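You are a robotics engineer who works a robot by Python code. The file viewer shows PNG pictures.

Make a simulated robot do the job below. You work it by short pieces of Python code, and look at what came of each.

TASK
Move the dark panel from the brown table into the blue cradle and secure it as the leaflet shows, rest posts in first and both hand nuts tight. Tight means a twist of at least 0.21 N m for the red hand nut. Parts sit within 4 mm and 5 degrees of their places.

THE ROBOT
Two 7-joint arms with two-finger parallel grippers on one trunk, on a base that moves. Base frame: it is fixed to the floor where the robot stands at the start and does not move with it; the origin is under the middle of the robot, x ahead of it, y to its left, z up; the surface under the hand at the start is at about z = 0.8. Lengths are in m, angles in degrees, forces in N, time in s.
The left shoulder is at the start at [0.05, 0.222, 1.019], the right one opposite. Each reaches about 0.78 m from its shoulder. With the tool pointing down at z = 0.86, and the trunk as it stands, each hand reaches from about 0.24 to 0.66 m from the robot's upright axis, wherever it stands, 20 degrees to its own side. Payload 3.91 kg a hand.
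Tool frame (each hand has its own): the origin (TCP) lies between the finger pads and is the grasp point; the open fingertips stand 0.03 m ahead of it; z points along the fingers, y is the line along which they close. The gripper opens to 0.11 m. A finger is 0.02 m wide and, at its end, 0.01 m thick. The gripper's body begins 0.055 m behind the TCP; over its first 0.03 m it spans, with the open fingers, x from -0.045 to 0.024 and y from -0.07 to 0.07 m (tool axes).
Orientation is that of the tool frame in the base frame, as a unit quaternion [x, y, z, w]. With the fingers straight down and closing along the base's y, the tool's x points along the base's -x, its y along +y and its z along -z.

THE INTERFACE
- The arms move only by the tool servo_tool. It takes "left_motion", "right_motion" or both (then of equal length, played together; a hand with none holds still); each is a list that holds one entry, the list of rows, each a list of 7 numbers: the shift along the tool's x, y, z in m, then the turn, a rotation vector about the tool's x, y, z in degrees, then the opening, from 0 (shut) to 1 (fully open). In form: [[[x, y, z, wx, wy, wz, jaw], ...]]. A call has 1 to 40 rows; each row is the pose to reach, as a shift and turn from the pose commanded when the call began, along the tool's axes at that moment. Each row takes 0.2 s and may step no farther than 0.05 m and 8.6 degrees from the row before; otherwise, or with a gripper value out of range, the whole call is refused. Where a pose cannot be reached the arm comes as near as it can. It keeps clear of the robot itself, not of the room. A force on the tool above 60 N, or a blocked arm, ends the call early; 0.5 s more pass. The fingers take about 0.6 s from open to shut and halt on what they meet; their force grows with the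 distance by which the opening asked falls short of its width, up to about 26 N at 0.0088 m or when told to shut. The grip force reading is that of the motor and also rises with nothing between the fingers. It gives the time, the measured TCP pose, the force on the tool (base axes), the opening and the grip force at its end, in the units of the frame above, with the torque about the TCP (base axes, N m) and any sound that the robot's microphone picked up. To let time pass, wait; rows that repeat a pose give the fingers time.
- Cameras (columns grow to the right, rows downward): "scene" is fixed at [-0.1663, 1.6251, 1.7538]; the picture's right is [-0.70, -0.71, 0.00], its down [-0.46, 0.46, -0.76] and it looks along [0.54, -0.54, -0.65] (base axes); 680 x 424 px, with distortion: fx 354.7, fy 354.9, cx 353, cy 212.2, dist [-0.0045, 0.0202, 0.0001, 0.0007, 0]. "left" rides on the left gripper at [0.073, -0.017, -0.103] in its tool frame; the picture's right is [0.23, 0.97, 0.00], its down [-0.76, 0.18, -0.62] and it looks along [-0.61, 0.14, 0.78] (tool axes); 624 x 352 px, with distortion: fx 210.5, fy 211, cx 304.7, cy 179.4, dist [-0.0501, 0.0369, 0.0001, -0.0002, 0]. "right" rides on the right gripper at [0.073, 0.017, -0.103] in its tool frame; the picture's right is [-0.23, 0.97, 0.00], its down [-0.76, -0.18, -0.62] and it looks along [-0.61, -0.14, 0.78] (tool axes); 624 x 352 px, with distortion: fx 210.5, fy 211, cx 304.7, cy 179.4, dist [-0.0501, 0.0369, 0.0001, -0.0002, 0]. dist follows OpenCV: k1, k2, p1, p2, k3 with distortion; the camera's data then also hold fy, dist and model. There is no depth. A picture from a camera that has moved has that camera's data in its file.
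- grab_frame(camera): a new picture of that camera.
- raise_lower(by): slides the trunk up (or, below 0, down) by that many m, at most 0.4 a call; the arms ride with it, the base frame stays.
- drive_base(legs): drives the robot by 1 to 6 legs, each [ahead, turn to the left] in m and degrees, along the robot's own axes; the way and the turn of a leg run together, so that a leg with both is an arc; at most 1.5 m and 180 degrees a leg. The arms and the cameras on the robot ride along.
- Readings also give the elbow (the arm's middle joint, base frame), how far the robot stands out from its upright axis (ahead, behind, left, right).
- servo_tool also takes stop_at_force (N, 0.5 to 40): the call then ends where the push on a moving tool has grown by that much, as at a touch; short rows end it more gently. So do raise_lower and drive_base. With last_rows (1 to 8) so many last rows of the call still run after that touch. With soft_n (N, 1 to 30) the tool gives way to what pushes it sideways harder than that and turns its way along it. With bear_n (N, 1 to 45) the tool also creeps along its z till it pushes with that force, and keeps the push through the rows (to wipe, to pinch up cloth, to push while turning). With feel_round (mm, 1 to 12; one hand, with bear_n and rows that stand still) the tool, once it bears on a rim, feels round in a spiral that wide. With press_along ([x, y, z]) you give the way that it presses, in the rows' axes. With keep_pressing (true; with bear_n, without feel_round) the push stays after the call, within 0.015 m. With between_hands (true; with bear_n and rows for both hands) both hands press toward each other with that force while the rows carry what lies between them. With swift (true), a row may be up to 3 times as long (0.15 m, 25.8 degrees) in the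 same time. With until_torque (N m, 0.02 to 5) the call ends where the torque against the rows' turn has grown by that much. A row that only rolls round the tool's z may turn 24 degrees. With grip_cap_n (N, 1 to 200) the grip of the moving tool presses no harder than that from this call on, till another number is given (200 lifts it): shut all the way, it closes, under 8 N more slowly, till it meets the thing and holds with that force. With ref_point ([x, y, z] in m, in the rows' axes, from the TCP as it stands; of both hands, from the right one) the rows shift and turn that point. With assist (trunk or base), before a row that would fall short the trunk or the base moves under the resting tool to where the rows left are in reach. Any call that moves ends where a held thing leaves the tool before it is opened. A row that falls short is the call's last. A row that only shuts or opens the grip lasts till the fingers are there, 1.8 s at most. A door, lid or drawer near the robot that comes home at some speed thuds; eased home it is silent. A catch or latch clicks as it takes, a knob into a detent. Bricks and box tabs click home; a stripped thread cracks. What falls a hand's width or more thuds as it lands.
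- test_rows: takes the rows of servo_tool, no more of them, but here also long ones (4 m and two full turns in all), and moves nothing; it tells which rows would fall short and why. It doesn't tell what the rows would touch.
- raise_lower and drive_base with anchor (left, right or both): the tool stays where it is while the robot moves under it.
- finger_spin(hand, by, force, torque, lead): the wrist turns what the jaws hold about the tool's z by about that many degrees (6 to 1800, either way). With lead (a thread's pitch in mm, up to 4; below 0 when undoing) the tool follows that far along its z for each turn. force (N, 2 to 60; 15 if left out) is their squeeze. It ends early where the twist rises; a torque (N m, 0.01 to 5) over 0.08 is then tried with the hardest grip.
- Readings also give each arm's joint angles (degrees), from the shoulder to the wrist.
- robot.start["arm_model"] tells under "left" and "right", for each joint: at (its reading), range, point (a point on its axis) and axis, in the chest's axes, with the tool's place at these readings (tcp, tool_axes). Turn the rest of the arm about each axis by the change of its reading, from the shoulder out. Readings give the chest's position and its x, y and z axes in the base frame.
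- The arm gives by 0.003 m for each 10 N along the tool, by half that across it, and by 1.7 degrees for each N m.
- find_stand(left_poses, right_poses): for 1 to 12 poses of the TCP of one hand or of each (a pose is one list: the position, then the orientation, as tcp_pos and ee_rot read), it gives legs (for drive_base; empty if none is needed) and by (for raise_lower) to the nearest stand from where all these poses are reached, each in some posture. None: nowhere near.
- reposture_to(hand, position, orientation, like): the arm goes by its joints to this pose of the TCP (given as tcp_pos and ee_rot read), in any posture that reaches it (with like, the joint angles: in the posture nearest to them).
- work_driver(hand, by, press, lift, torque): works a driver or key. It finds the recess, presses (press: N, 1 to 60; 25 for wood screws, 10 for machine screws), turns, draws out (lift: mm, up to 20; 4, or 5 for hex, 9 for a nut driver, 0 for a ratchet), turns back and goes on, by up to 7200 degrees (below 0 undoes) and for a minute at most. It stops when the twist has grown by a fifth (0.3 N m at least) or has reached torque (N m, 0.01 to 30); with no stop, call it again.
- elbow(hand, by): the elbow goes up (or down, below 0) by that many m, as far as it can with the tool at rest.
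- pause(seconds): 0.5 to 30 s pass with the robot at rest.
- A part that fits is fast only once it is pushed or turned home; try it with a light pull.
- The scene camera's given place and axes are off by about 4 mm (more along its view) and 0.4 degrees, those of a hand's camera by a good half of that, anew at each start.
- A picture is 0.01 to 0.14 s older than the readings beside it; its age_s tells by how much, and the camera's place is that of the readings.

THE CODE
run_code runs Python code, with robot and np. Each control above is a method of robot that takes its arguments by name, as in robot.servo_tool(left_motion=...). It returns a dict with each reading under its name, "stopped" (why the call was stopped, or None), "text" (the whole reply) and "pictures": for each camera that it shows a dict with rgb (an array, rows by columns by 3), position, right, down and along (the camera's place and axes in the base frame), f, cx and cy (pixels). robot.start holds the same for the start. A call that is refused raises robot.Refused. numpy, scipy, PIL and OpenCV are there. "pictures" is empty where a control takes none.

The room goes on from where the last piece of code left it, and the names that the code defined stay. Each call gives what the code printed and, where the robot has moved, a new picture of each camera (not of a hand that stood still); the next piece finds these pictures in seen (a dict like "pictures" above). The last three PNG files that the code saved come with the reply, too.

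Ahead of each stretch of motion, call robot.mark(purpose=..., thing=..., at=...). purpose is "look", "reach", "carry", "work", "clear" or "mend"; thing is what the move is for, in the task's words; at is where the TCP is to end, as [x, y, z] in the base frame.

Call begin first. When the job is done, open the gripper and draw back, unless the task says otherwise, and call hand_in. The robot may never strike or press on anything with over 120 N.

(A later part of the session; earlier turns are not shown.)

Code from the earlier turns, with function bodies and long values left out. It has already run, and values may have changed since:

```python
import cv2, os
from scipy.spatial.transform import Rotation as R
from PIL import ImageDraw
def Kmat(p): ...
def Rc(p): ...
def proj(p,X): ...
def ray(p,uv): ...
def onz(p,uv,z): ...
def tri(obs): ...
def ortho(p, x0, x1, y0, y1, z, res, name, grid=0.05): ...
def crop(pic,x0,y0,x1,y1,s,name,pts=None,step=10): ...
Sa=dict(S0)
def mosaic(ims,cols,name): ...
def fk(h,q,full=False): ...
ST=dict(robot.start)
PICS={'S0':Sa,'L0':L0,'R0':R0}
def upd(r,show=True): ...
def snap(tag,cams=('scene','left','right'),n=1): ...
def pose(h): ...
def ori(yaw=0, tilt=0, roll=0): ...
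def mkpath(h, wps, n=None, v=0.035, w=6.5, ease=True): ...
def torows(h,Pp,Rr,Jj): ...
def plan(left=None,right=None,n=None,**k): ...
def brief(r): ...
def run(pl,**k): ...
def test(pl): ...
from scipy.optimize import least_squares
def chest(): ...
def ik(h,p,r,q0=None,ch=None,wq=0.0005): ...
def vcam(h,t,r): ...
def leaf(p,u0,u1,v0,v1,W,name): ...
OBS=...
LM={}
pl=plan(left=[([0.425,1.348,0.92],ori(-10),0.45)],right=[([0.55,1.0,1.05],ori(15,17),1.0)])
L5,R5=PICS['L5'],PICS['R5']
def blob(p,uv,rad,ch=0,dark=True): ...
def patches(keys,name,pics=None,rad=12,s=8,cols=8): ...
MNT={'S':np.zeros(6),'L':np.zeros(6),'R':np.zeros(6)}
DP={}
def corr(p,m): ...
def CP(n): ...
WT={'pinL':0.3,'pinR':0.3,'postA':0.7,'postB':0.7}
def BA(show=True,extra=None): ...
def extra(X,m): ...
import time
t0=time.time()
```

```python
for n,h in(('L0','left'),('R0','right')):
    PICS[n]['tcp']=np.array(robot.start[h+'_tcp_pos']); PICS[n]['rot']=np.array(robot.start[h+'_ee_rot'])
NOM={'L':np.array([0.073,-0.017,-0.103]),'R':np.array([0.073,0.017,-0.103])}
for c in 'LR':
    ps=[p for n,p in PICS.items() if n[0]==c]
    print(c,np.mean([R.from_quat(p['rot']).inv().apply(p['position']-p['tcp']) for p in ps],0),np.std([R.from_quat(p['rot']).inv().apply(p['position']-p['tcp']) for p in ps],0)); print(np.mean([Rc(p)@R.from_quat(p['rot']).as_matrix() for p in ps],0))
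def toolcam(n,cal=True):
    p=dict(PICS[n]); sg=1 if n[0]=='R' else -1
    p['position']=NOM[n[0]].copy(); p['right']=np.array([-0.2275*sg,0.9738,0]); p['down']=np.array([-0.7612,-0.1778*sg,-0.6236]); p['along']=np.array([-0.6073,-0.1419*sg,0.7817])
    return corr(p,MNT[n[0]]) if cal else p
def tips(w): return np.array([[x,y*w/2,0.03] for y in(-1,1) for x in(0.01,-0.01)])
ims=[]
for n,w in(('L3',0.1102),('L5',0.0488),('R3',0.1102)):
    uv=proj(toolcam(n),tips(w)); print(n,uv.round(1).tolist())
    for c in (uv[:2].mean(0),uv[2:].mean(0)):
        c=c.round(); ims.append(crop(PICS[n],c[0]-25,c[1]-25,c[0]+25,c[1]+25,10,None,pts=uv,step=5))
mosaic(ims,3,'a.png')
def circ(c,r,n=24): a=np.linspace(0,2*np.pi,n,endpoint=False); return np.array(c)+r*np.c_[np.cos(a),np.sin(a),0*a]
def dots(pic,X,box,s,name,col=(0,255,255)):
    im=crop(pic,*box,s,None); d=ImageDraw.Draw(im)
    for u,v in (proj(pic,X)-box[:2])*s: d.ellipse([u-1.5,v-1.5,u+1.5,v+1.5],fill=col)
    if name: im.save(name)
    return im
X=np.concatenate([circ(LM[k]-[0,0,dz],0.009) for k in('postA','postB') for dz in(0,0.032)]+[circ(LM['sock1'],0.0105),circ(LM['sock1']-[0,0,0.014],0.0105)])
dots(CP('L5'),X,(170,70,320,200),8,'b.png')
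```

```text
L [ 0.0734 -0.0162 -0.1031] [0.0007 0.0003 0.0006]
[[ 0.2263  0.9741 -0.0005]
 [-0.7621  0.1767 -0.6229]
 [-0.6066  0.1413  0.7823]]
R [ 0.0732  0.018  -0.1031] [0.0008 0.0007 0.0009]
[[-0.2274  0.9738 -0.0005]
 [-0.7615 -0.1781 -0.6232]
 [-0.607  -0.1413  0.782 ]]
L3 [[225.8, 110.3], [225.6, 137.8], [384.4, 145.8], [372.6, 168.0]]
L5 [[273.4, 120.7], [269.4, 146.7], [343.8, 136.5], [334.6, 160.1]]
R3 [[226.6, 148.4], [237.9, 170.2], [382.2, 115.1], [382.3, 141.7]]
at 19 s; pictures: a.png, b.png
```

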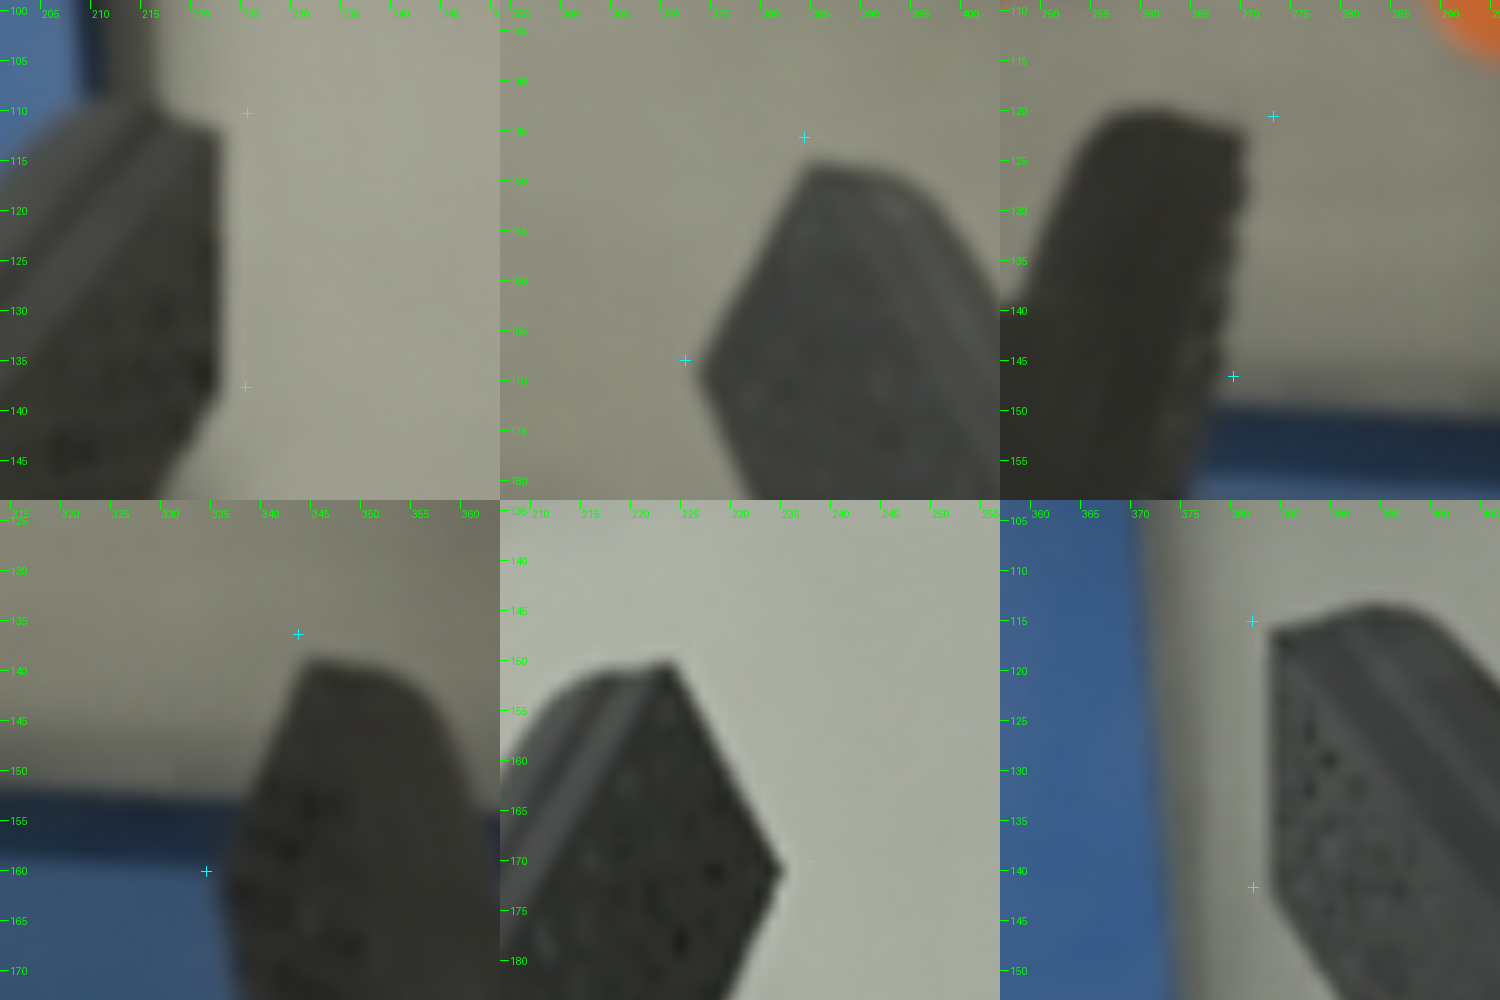

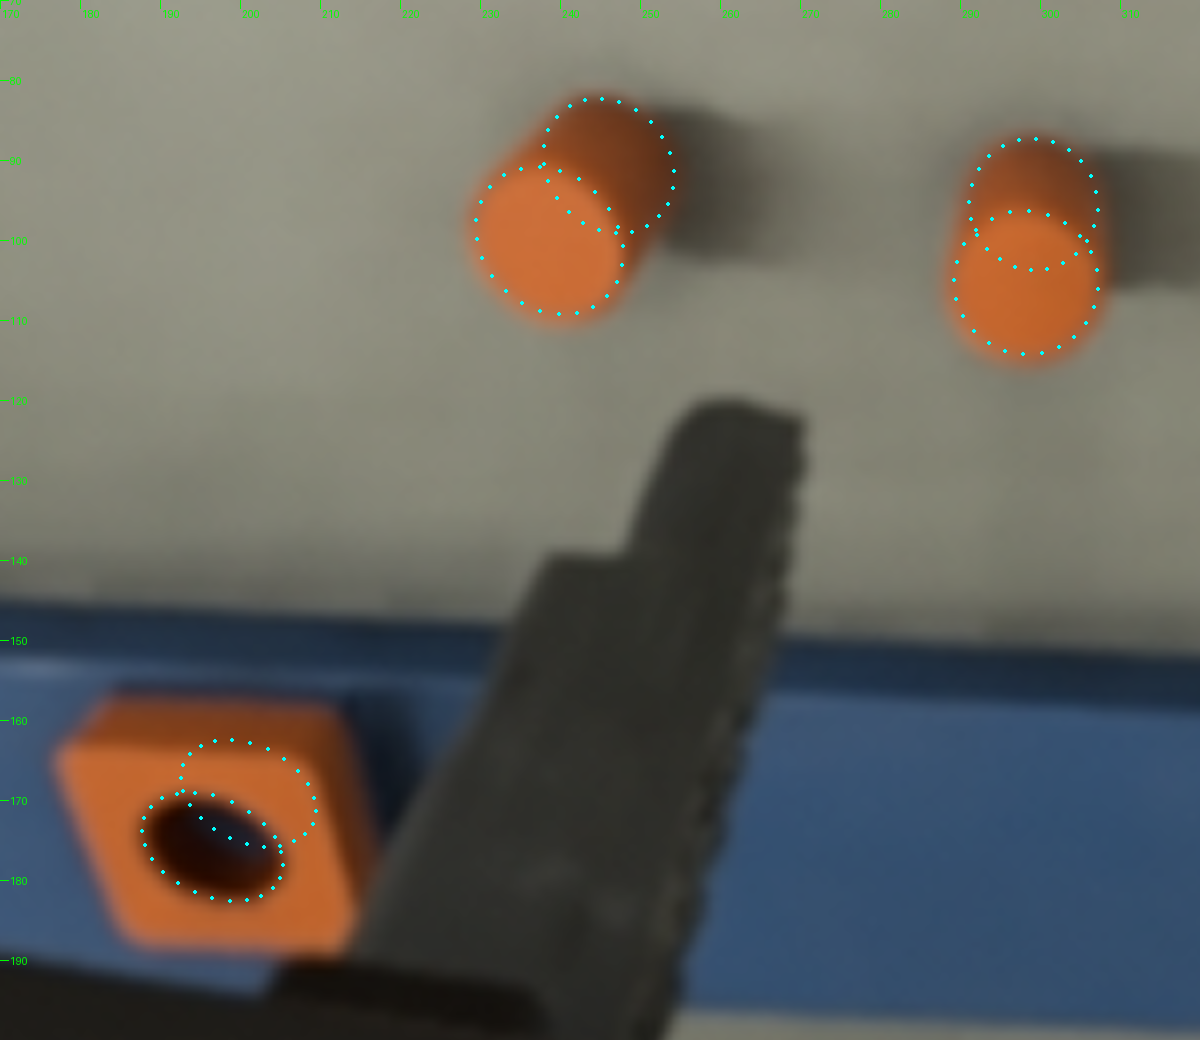

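```python
def addjaw(pl,h,j,k=1):
    for hh in pl:
        rows=pl[hh][0]
        for i in range(k): rows.append(rows[-1][:6]+[j if (hh==h+'_motion' or h=='both') else rows[-1][6]])
    return pl
g=[0.4262,1.3415,0.829]
robot.mark(purpose='reach',thing='rest post',at=g)
pl=addjaw(plan(left=[([0.4262,1.3415,0.87],ori(-10),0.42),(g,None,0.40)],v=0.025),'left',0.0)
run(pl)
snap(6,('left',),n=2); crop(PICS['L6'],220,90,400,230,7,'a.png')
```

```text
clock: 21.5
left_tcp_pos: [0.426, 1.344, 0.8291]
left_ee_rot: [0.088, 0.996, 0.002, 0.0]
left_contact_force: [0.6, 0.3, 0.7]
left_wrist_torque: [0.04, -0.01, 0.0]
left_gripper_width: 0.0184
left_grip_force: 26.0
left_joint angles: [-47.1, 118.6, 41.5, 134.1, 97.7, -70.5, 55.0]
right_tcp_pos: [0.5508, 0.9978, 1.0512]
right_ee_rot: [-0.133, 0.98, 0.017, 0.147]
right_contact_force: [0.0, 0.2, -0.3]
right_wrist_torque: [-0.03, -0.01, 0.0]
right_gripper_width: 0.1102
right_grip_force: 0.0
right_joint angles: [132.1, 30.5, -104.1, 95.5, -66.0, 83.4, -135.2]
left joints allow a turn about the tool's z of: [220.0, -130.0]
trunk travel left (down, up): [-0.261, 0.221]
robot x, y, heading: [0.1058, 1.1172, -2.2]
chest position: [0.1033, 1.1095, 1.019]
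at 22 s; pictures: scene, left, a.png
```

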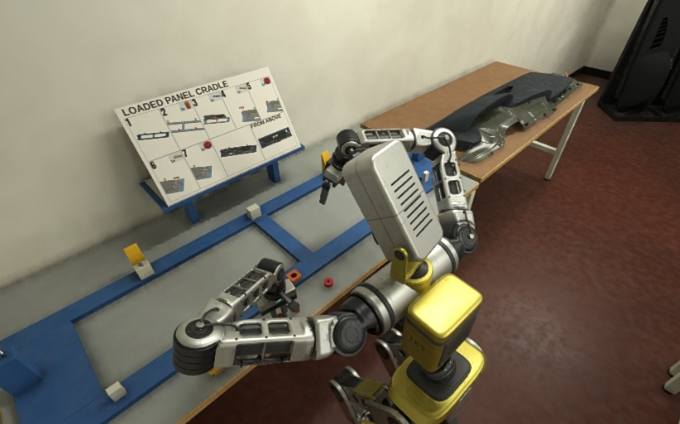

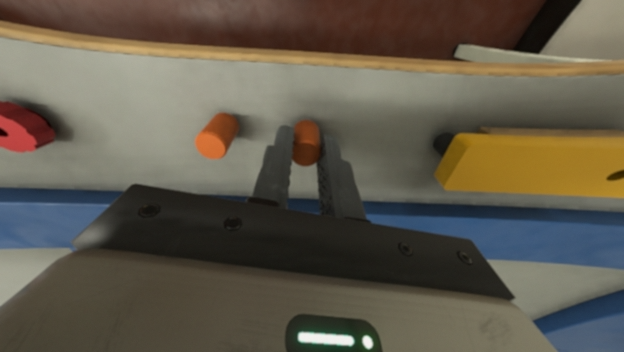

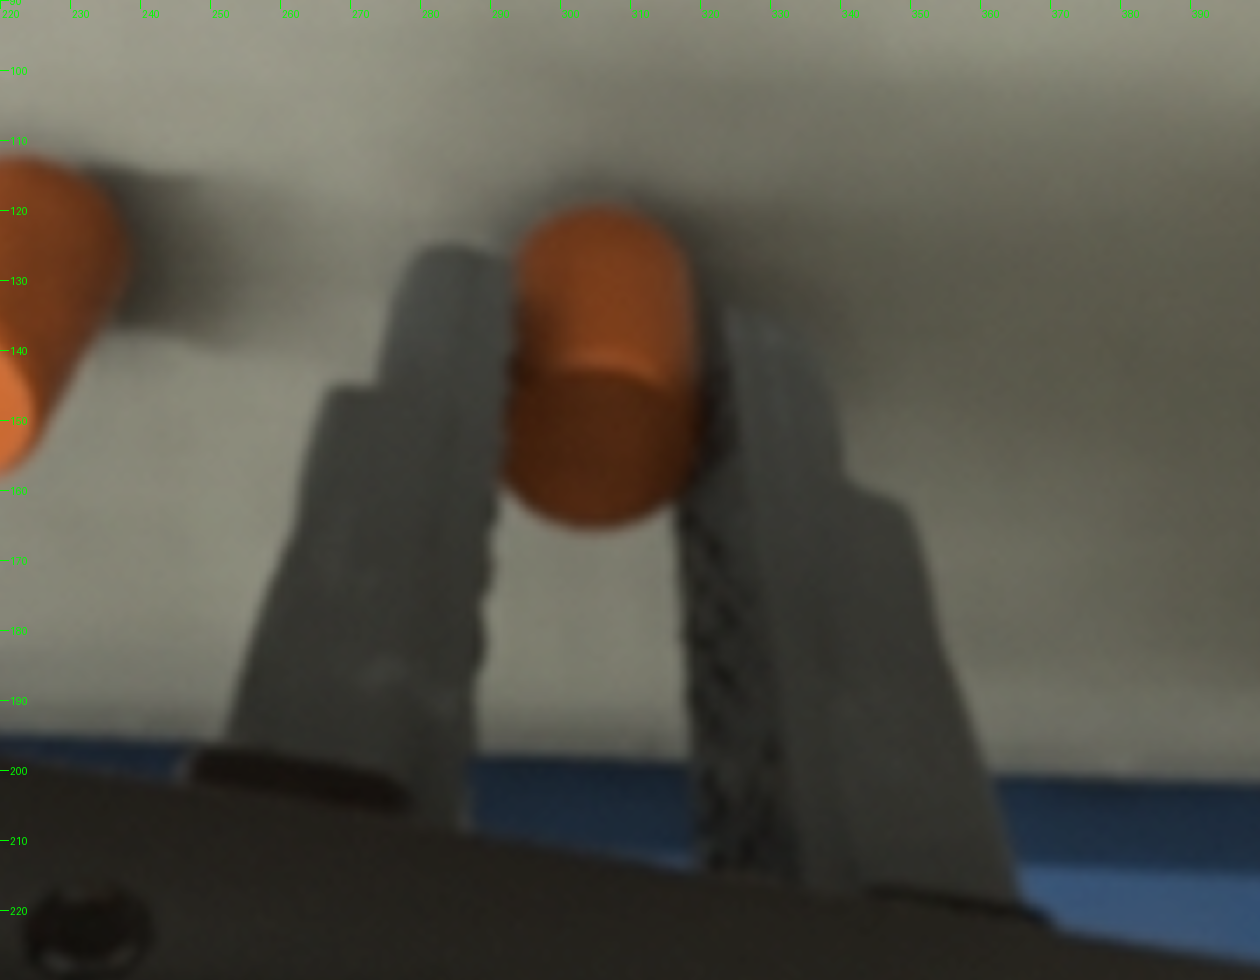

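```python
g=[0.5167,1.2197,0.877]
robot.mark(purpose='carry',thing='rest post',at=[0.5167,1.2197,0.855])
pl=plan(left=[([0.430,1.338,0.872],None,None),([0.50,1.242,0.892],None,None),(g,ori(-10),None)],v=0.03); test(pl)
run(pl)
snap(7,('left',),n=3)
OBS['postB']['L6']=(210.3,146.0)
L7=CP('L7'); t,r_=pose('left')
X=np.concatenate([circ(t+r_.apply([0,0,z]),0.010) for z in(0.016,0.047)]+[circ(LM['sock1'],0.0105)]+[LM['sock1']+np.array([[a,b,0] for a in(-.02,.02) for b in(-.02,.02)])])
dots(L7,X,(240,80,380,190),9,'a.png')
crop(PICS['L6'],180,100,260,170,9,'b.png',pts=[OBS['postB']['L6'],proj(CP('L6'),LM['postB'])[0]])
```

```text
every row is in reach
clock: 23.8
left_tcp_pos: [0.5176, 1.2176, 0.875]
left_ee_rot: [0.088, 0.996, 0.002, 0.0]
left_contact_force: [0.5, 0.5, -0.4]
left_wrist_torque: [0.04, -0.01, 0.04]
left_gripper_width: 0.0184
left_grip_force: 26.4
left_joint angles: [-61.7, 146.7, 64.6, 107.9, 110.1, -75.3, 58.7]
right_tcp_pos: [0.5509, 0.9978, 1.051]
right_ee_rot: [-0.133, 0.98, 0.017, 0.147]
right_contact_force: [0.3, 0.0, -0.2]
right_wrist_torque: [0.01, 0.01, 0.0]
right_gripper_width: 0.1102
right_grip_force: 0.1
right_joint angles: [132.2, 30.5, -104.1, 95.3, -65.9, 83.5, -135.3]
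left joints allow a turn about the tool's z of: [230.0, -110.0]
trunk travel left (down, up): [-0.261, 0.221]
robot x, y, heading: [0.1058, 1.1172, -2.2]
chest position: [0.1027, 1.1107, 1.0198]
at 24 s; pictures: scene, left, a.png, b.png
```

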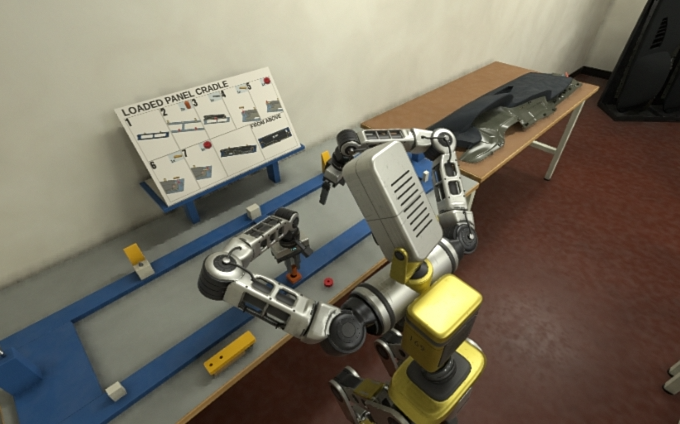

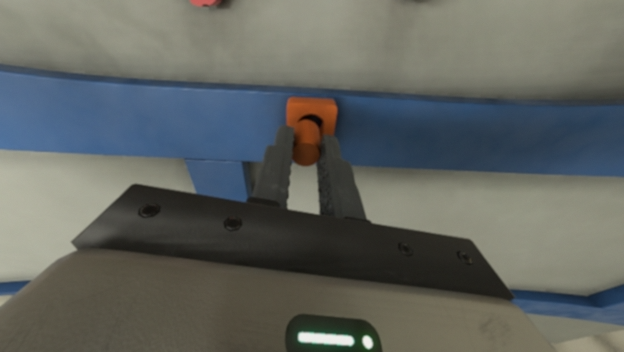

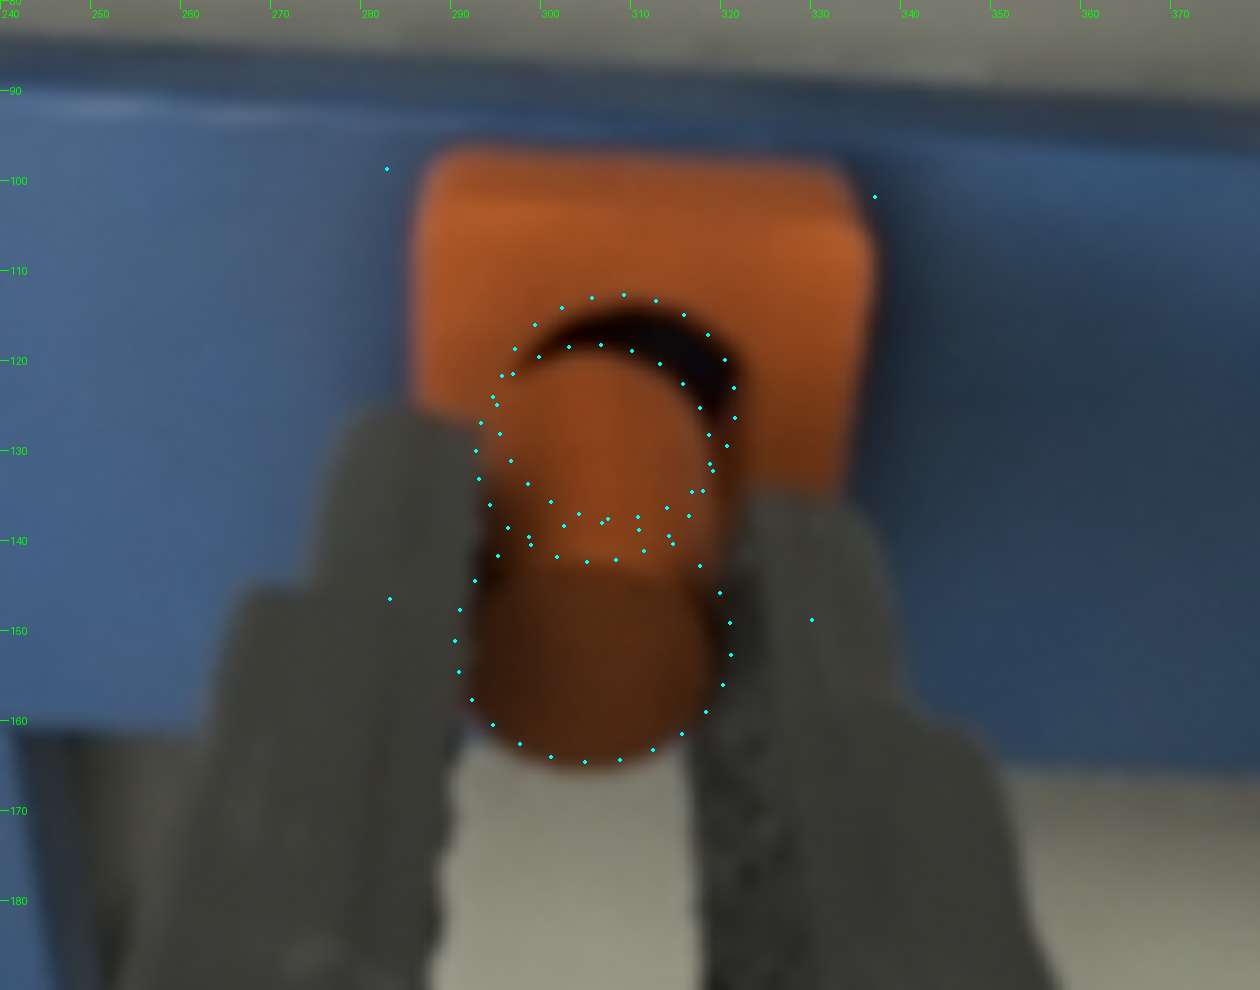

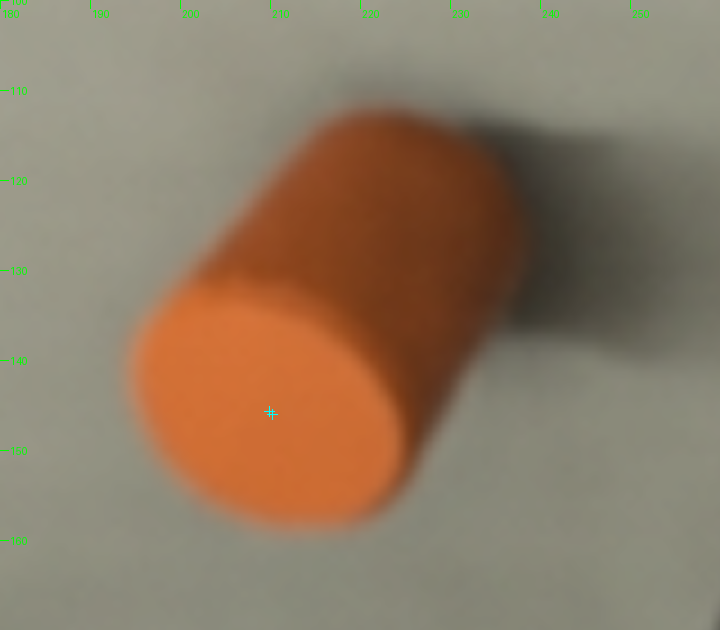

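```python
t,r_=pose('left'); g=t+[-0.0005,0.0032,0]
robot.mark(purpose='carry',thing='rest post',at=[g[0],g[1],0.854])
pl=plan(left=[([g[0],g[1],0.872],None,None),([g[0],g[1],0.848],None,None)],v=0.003,ease=False)
run(pl,stop_at_force=8)
snap(8,('left',),n=2); crop(PICS['L8'],240,80,380,190,7,'a.png')
```

```text
clock: 26.1
left_tcp_pos: [0.5158, 1.2209, 0.8513]
left_ee_rot: [0.088, 0.996, 0.001, 0.0]
left_contact_force: [-0.1, 0.9, 4.5]
left_wrist_torque: [-0.03, 0.06, 0.01]
left_gripper_width: 0.0187
left_grip_force: 26.0
left_joint angles: [-63.7, 146.5, 62.2, 108.9, 107.3, -72.0, 59.3]
right_tcp_pos: [0.5506, 0.9979, 1.0514]
right_ee_rot: [-0.132, 0.98, 0.017, 0.148]
right_contact_force: [-0.1, -0.5, 1.0]
right_wrist_torque: [-0.02, -0.03, -0.04]
right_gripper_width: 0.1102
right_grip_force: 0.1
right_joint angles: [132.2, 30.4, -104.1, 95.3, -65.9, 83.5, -135.3]
left joints allow a turn about the tool's z of: [230.0, -110.0]
trunk travel left (down, up): [-0.261, 0.221]
robot x, y, heading: [0.1058, 1.1172, -2.2]
chest position: [0.1024, 1.1107, 1.02]
at 26 s; pictures: scene, left, a.png
```

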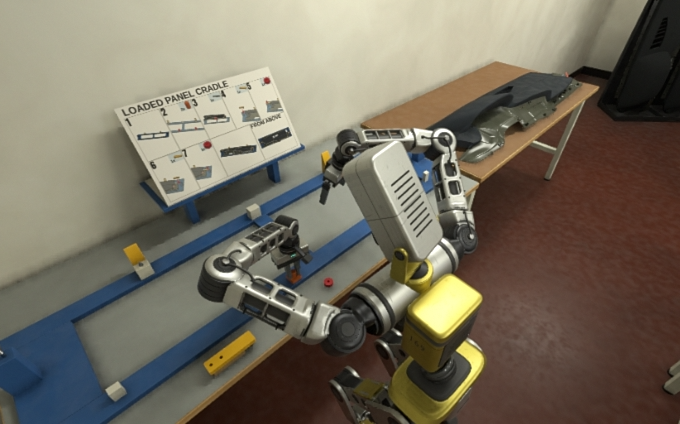

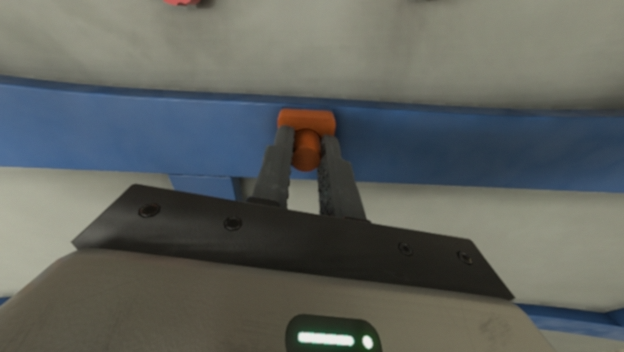

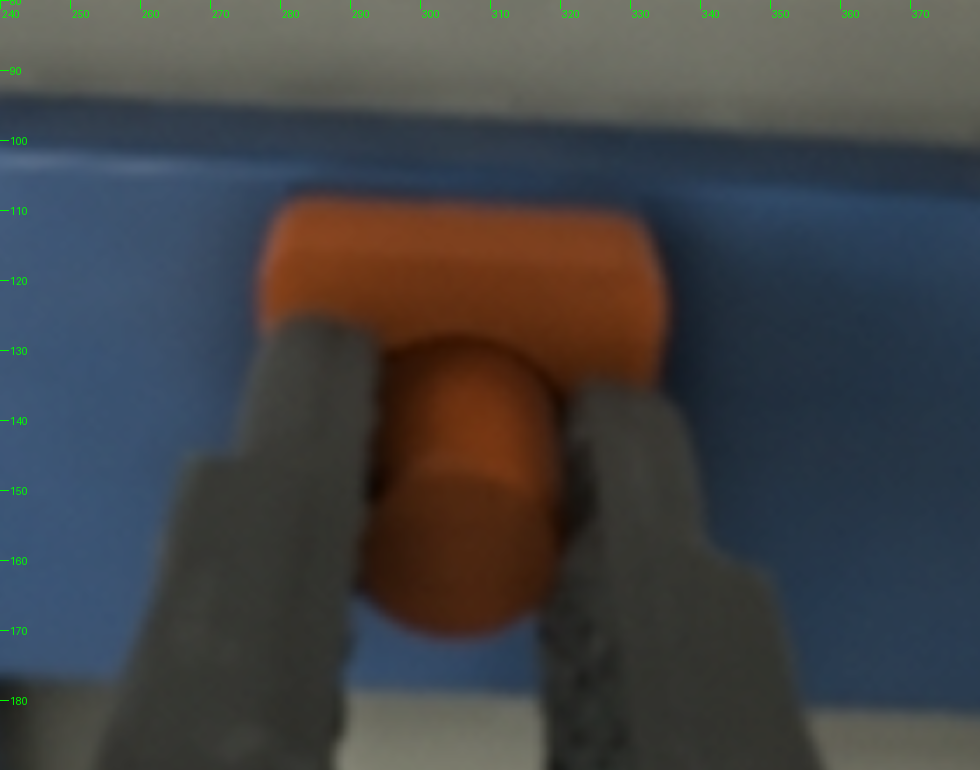

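```python
snap(8,('left','scene'),n=6)
L8=CP('L8'); t,r_=pose('left')
# socket front edge + hole front edge
print('hole front edge',onz(L8,(305.3,127.8),0.8205),onz(CP('L7'),(310.3,113.8),0.8205))
print('socket front top corners',onz(L8,[(277.3,114.7),(335.3,118.5)],0.8205),onz(CP('L7'),[(286,101.8),(337.5,105.5)],0.8205))
ims=[]
for zt in(0.838,0.841):
    X=np.concatenate([circ([0.5168,1.2208,zt],0.010),circ([0.5168,1.2208,0.8205],0.0105)])
    ims.append(dots(L8,X,(270,100,345,180),10,None))
for hgt in(0.030,0.034):
    X=np.concatenate([circ(LM['postB']-[0,0,dz],0.010) for dz in(0,hgt)])
    ims.append(dots(CP('L6'),X,(180,100,255,170),10,None))
mosaic(ims,2,'a.png')
print(open('printed.txt').read()[:0])
crop(PICS['S8'],270,245,320,295,14,'b.png')
```

```text
hole front edge [0.5059 1.2194 0.8205] [0.5069 1.2205 0.8205]
socket front top corners [[0.4978 1.2007 0.8205]
 [0.4982 1.2387 0.8205]] [[0.4988 1.2019 0.8205]
 [0.4993 1.2403 0.8205]]
at 26 s; pictures: a.png, b.png
```

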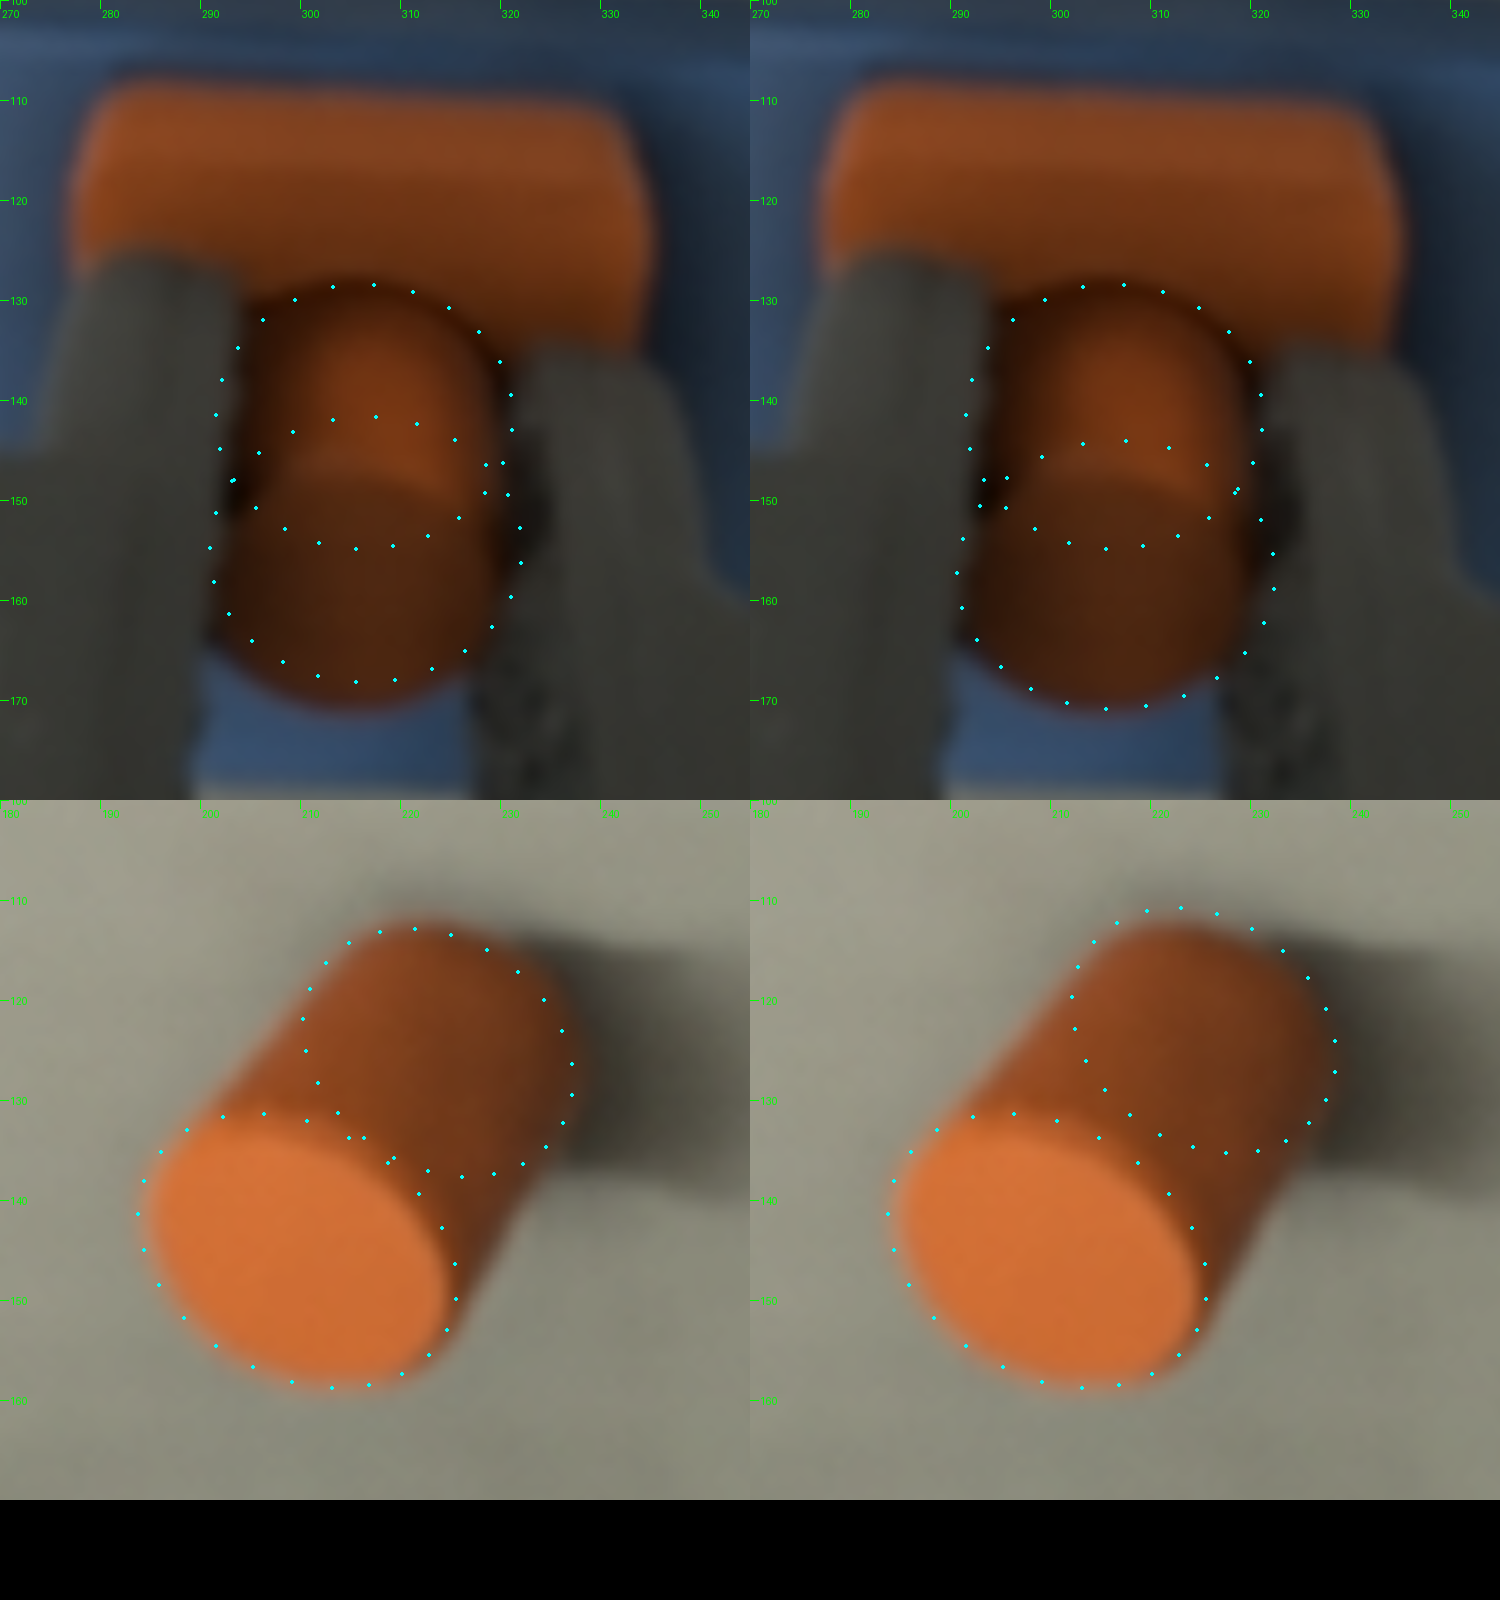

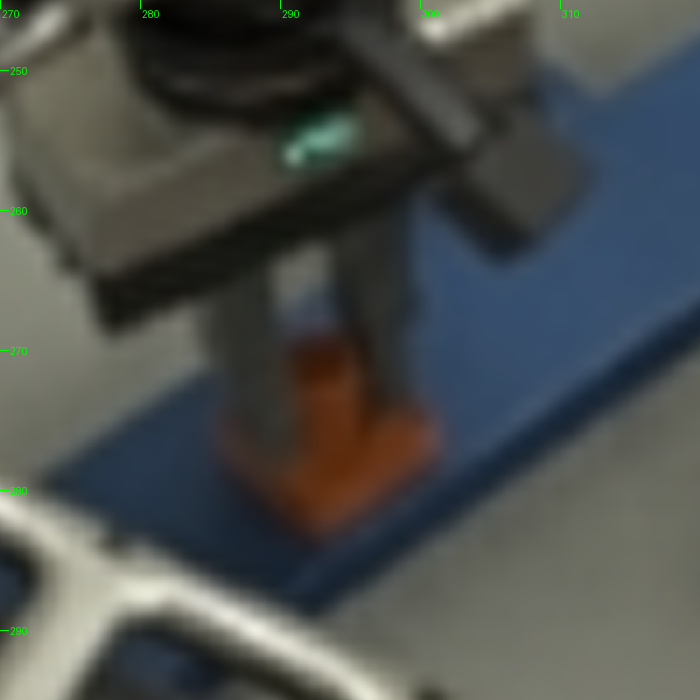

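```python
print(ST['stopped'])
for dz in(0.008,0.010,0.012,0.014,0.016): print(dz,proj(L8,[0.498,1.2197,0.8205-dz]))
ims=[]
for dz in(0.010,0.014):
    X=np.concatenate([circ(LM['sock1'],0.0105),circ(LM['sock1']-[0,0,dz],0.0105)])
    p=CP('L5'); p['rgb']=(255*(p['rgb']/255.)**0.5).astype(np.uint8)
    ims.append(dots(p,X,(175,150,220,195),16,None))
for dz in(0.010,0.014):
    X=np.concatenate([circ(LM['sock1'],0.0105),circ(LM['sock1']-[0,0,dz],0.0105)])
    p=CP('R3'); p['rgb']=(255*(p['rgb']/255.)**0.5).astype(np.uint8)
    ims.append(dots(p,X,(385,25,425,65),16,None))
mosaic(ims,2,'a.png')
```

```text
None
0.008 [[306.4598 112.0187]]
0.01 [[306.4457 110.936 ]]
0.012 [[306.432  109.8767]]
0.014 [[306.4185 108.8401]]
0.016 [[306.4053 107.8256]]
at 26 s; pictures: a.png
```

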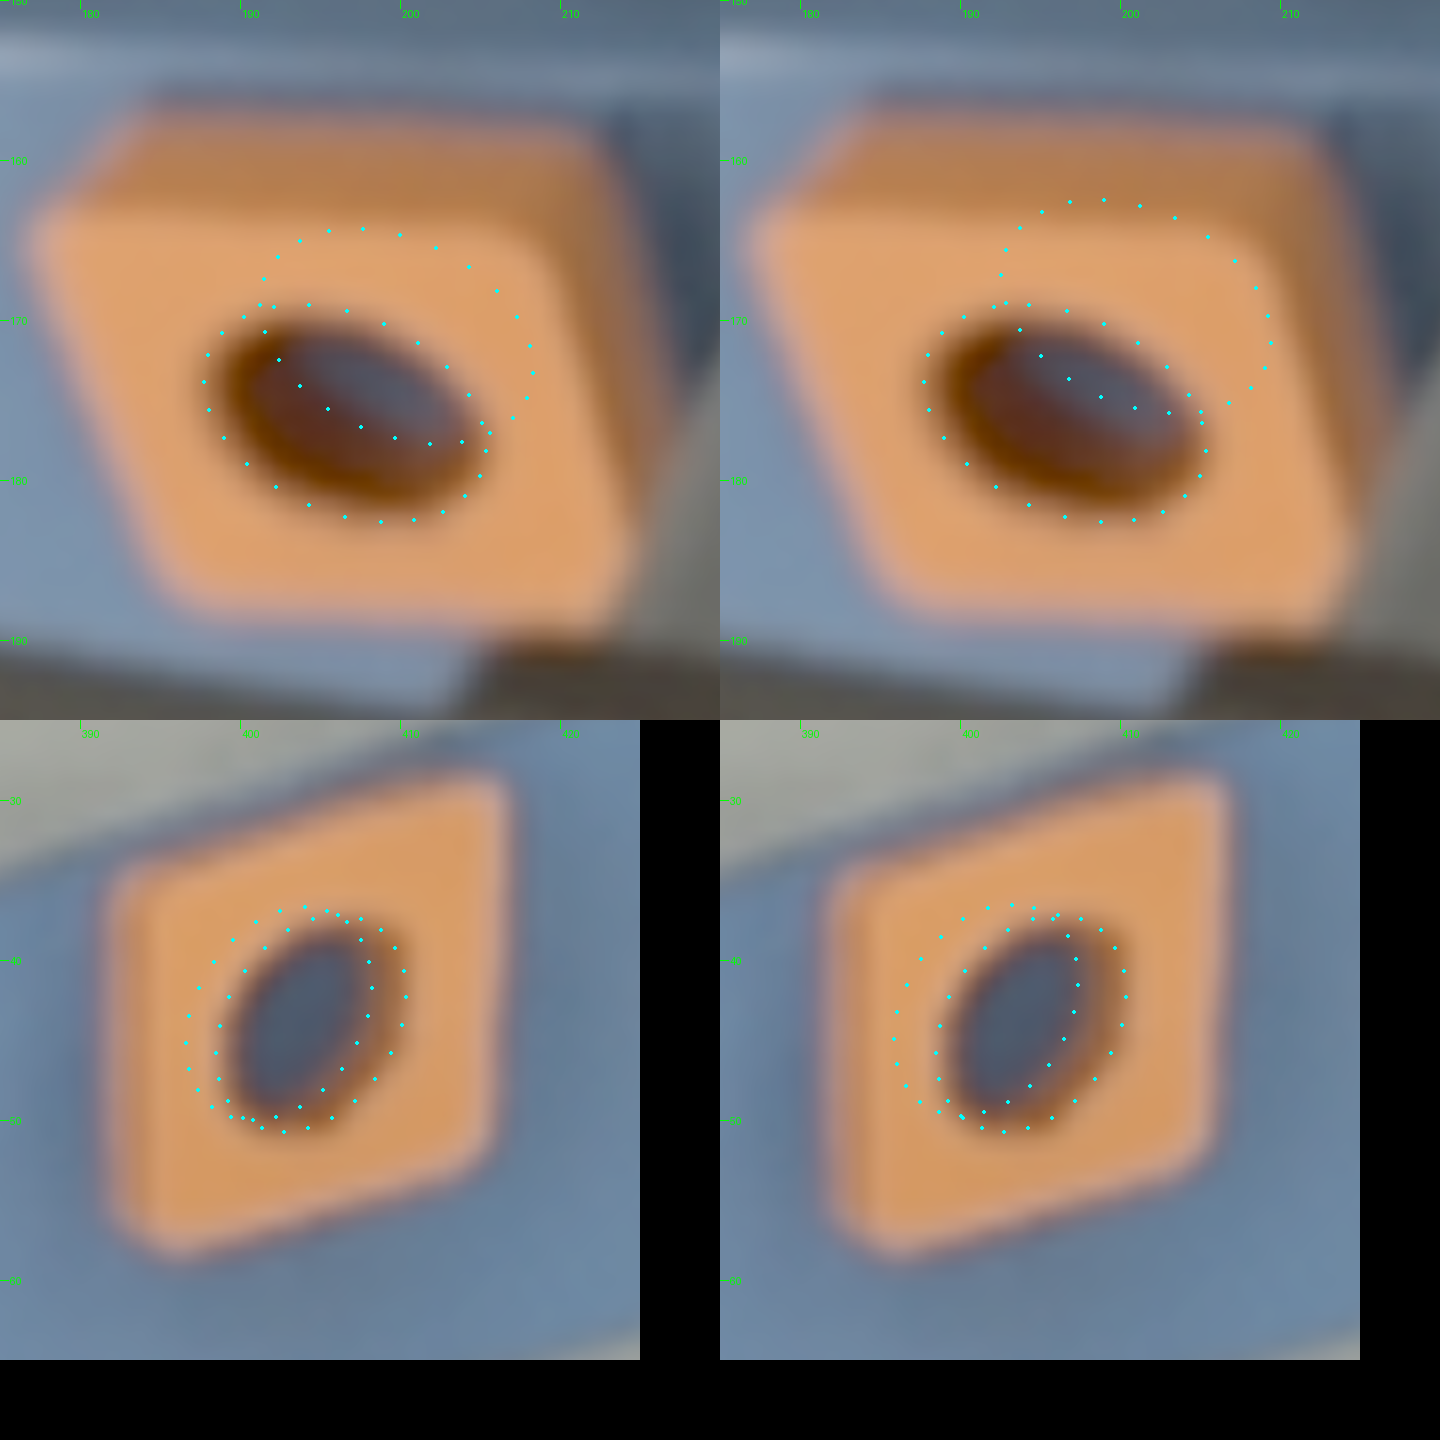

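```python
robot.mark(purpose='work',thing='rest post',at=[0.5165,1.2205,0.869])
rows=[[0,0,-0.002,0,0,0,0.27],[0,0,-0.008,0,0,0,0.27],[0,0,-0.02,0,0,0,0.27],[0,0,-0.030,0,0,0,0.27],[0,0,-0.031,0,0,0,0.2],[0,0,-0.031,0,0,0,0.0]]
r=run({'left_motion':[rows]})
snap(9,('left','scene'),n=3)
rows=[[0,0,0.002*i,0,0,0,0.0] for i in range(1,11)]
r=run({'left_motion':[rows]},stop_at_force=16)
snap(10,('left','scene'),n=3)
mosaic([crop(PICS['L9'],265,85,350,170,8,None),crop(PICS['L10'],265,85,350,170,8,None),crop(PICS['S9'],275,252,312,289,18,None),crop(PICS['S10'],275,252,312,289,18,None)],2,'a.png')
```

```text
clock: 27.8
left_tcp_pos: [0.5166, 1.2226, 0.8814]
left_ee_rot: [0.083, 0.997, 0.0, 0.001]
left_contact_force: [-0.3, 0.2, -1.2]
left_wrist_torque: [-0.02, 0.0, 0.01]
left_gripper_width: 0.0001
left_grip_force: 19.9
left_joint angles: [-60.3, 146.1, 63.7, 108.3, 111.0, -75.0, 58.4]
right_tcp_pos: [0.5508, 0.9979, 1.0512]
right_ee_rot: [-0.132, 0.98, 0.017, 0.148]
right_contact_force: [0.1, 0.1, 0.6]
right_wrist_torque: [-0.04, 0.01, 0.02]
right_gripper_width: 0.1102
right_grip_force: 0.0
right_joint angles: [132.2, 30.4, -104.1, 95.3, -65.9, 83.5, -135.3]
left joints allow a turn about the tool's z of: [230.0, -110.0]
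trunk travel left (down, up): [-0.261, 0.221]
robot x, y, heading: [0.1058, 1.1172, -2.2]
chest position: [0.1027, 1.1107, 1.0199]
clock: 30.2
left_tcp_pos: [0.5174, 1.2214, 0.8717]
left_ee_rot: [0.083, 0.997, 0.0, 0.001]
left_contact_force: [0.9, 0.2, 1.0]
left_wrist_torque: [0.0, -0.03, 0.03]
left_gripper_width: 0.0001
left_grip_force: 20.2
left_joint angles: [-61.9, 146.0, 63.9, 108.4, 109.5, -74.5, 58.9]
right_tcp_pos: [0.5508, 0.9977, 1.0512]
right_ee_rot: [-0.132, 0.98, 0.017, 0.147]
right_contact_force: [0.3, 0.7, -0.2]
right_wrist_torque: [0.02, -0.01, 0.0]
right_gripper_width: 0.1102
right_grip_force: 0.1
right_joint angles: [132.2, 30.5, -104.1, 95.3, -65.9, 83.5, -135.2]
left joints allow a turn about the tool's z of: [230.0, -110.0]
trunk travel left (down, up): [-0.261, 0.222]
robot x, y, heading: [0.1058, 1.1172, -2.2]
chest position: [0.1027, 1.1107, 1.0201]
stopped in row 9 (left hand): the force on the tool changed by as much as was asked; the commanded pose now lies on the row's line, as far along as the tool got
at 30 s; pictures: scene, left, a.png
```

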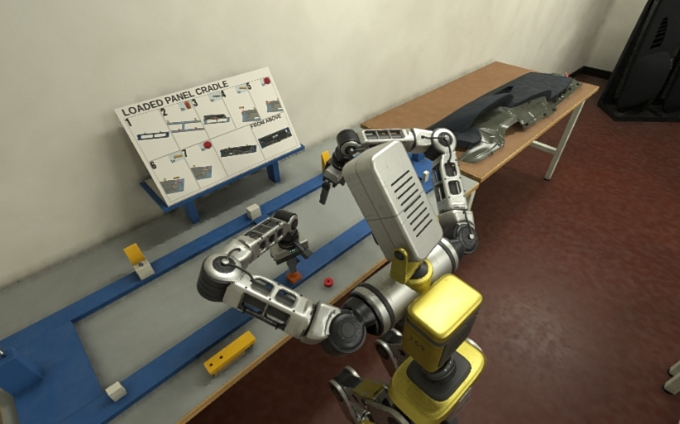

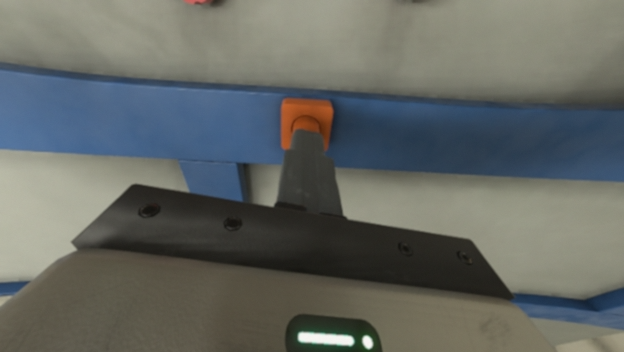

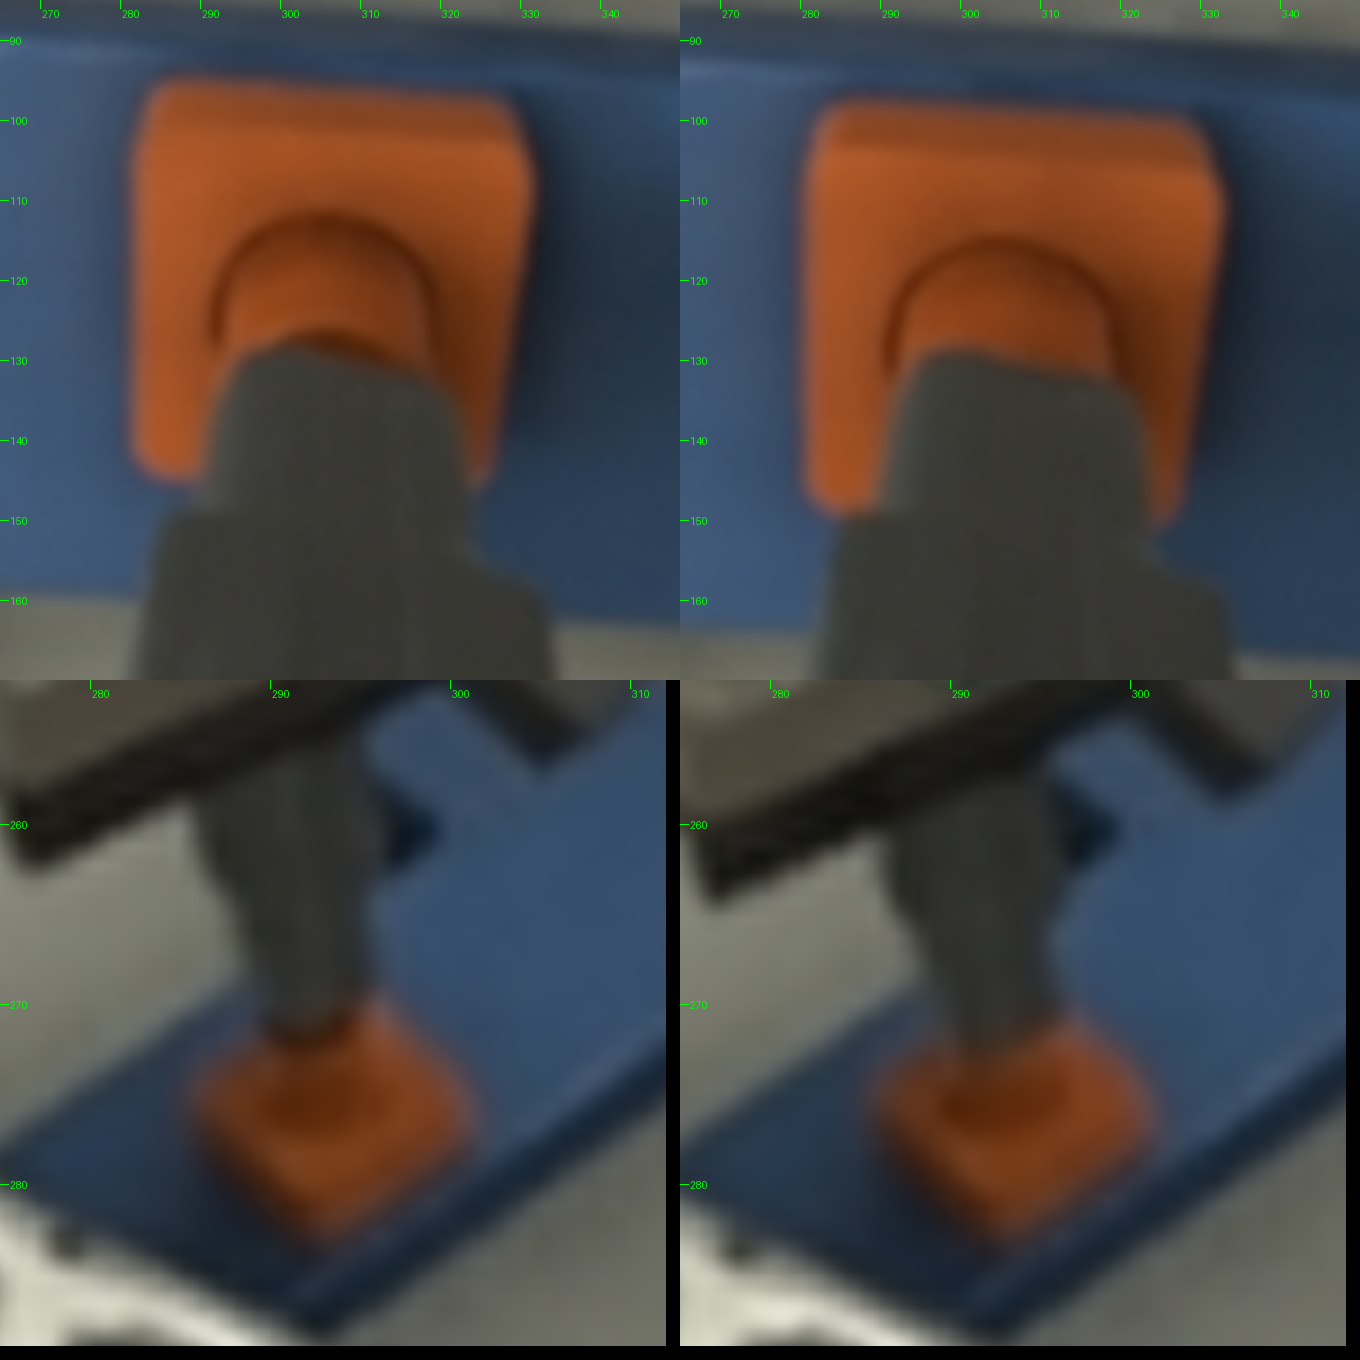

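```python
LM['postA_top']=np.array([0.5167,1.2197,0.8417])
g=[0.4242,1.282,0.829]
pl=plan(left=[([0.517,1.235,0.93],None,0.1),([0.51,1.40,1.02],ori(0,5),0.6),([0.50,1.50,1.07],ori(0,10),1.0)],
        right=[([0.51,1.08,1.0],ori(12,8),0.8),([0.43,1.26,0.93],ori(10),0.45),([g[0],g[1],0.875],ori(10),0.42)]); test(pl)
robot.mark(purpose='reach',thing='second rest post',at=g)
run(pl)
snap(11,n=3)
R11=CP('R11')
X=np.concatenate([circ(LM['postB']-[0,0,dz],0.010) for dz in(0,0.031)])
dots(R11,X,(240,80,380,190),9,'a.png')
```

```text
every row is in reach
clock: 33.3
left_tcp_pos: [0.501, 1.4997, 1.0689]
left_ee_rot: [0.001, 0.996, -0.001, 0.086]
left_contact_force: [-0.9, 0.5, 0.1]
left_wrist_torque: [0.0, -0.03, -0.03]
left_gripper_width: 0.1099
left_grip_force: 0.1
left_joint angles: [-33.3, 109.5, 66.8, 95.1, 106.8, -110.0, 26.2]
right_tcp_pos: [0.4256, 1.2833, 0.8766]
right_ee_rot: [-0.089, 0.996, 0.002, 0.003]
right_contact_force: [0.1, -0.5, -0.9]
right_wrist_torque: [-0.01, 0.0, 0.01]
right_gripper_width: 0.0451
right_grip_force: 0.0
right_joint angles: [117.3, -21.5, -105.8, 75.6, -57.9, 73.3, -103.6]
left joints allow a turn about the tool's z of: [200.0, -150.0]
right joints allow a turn about the tool's z of: [10.0, -70.0]
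trunk travel left (down, up): [-0.261, 0.222]
robot x, y, heading: [0.1058, 1.1172, -2.2]
chest position: [0.1027, 1.1107, 1.0198]
at 33 s; pictures: scene, right, left, a.png
```

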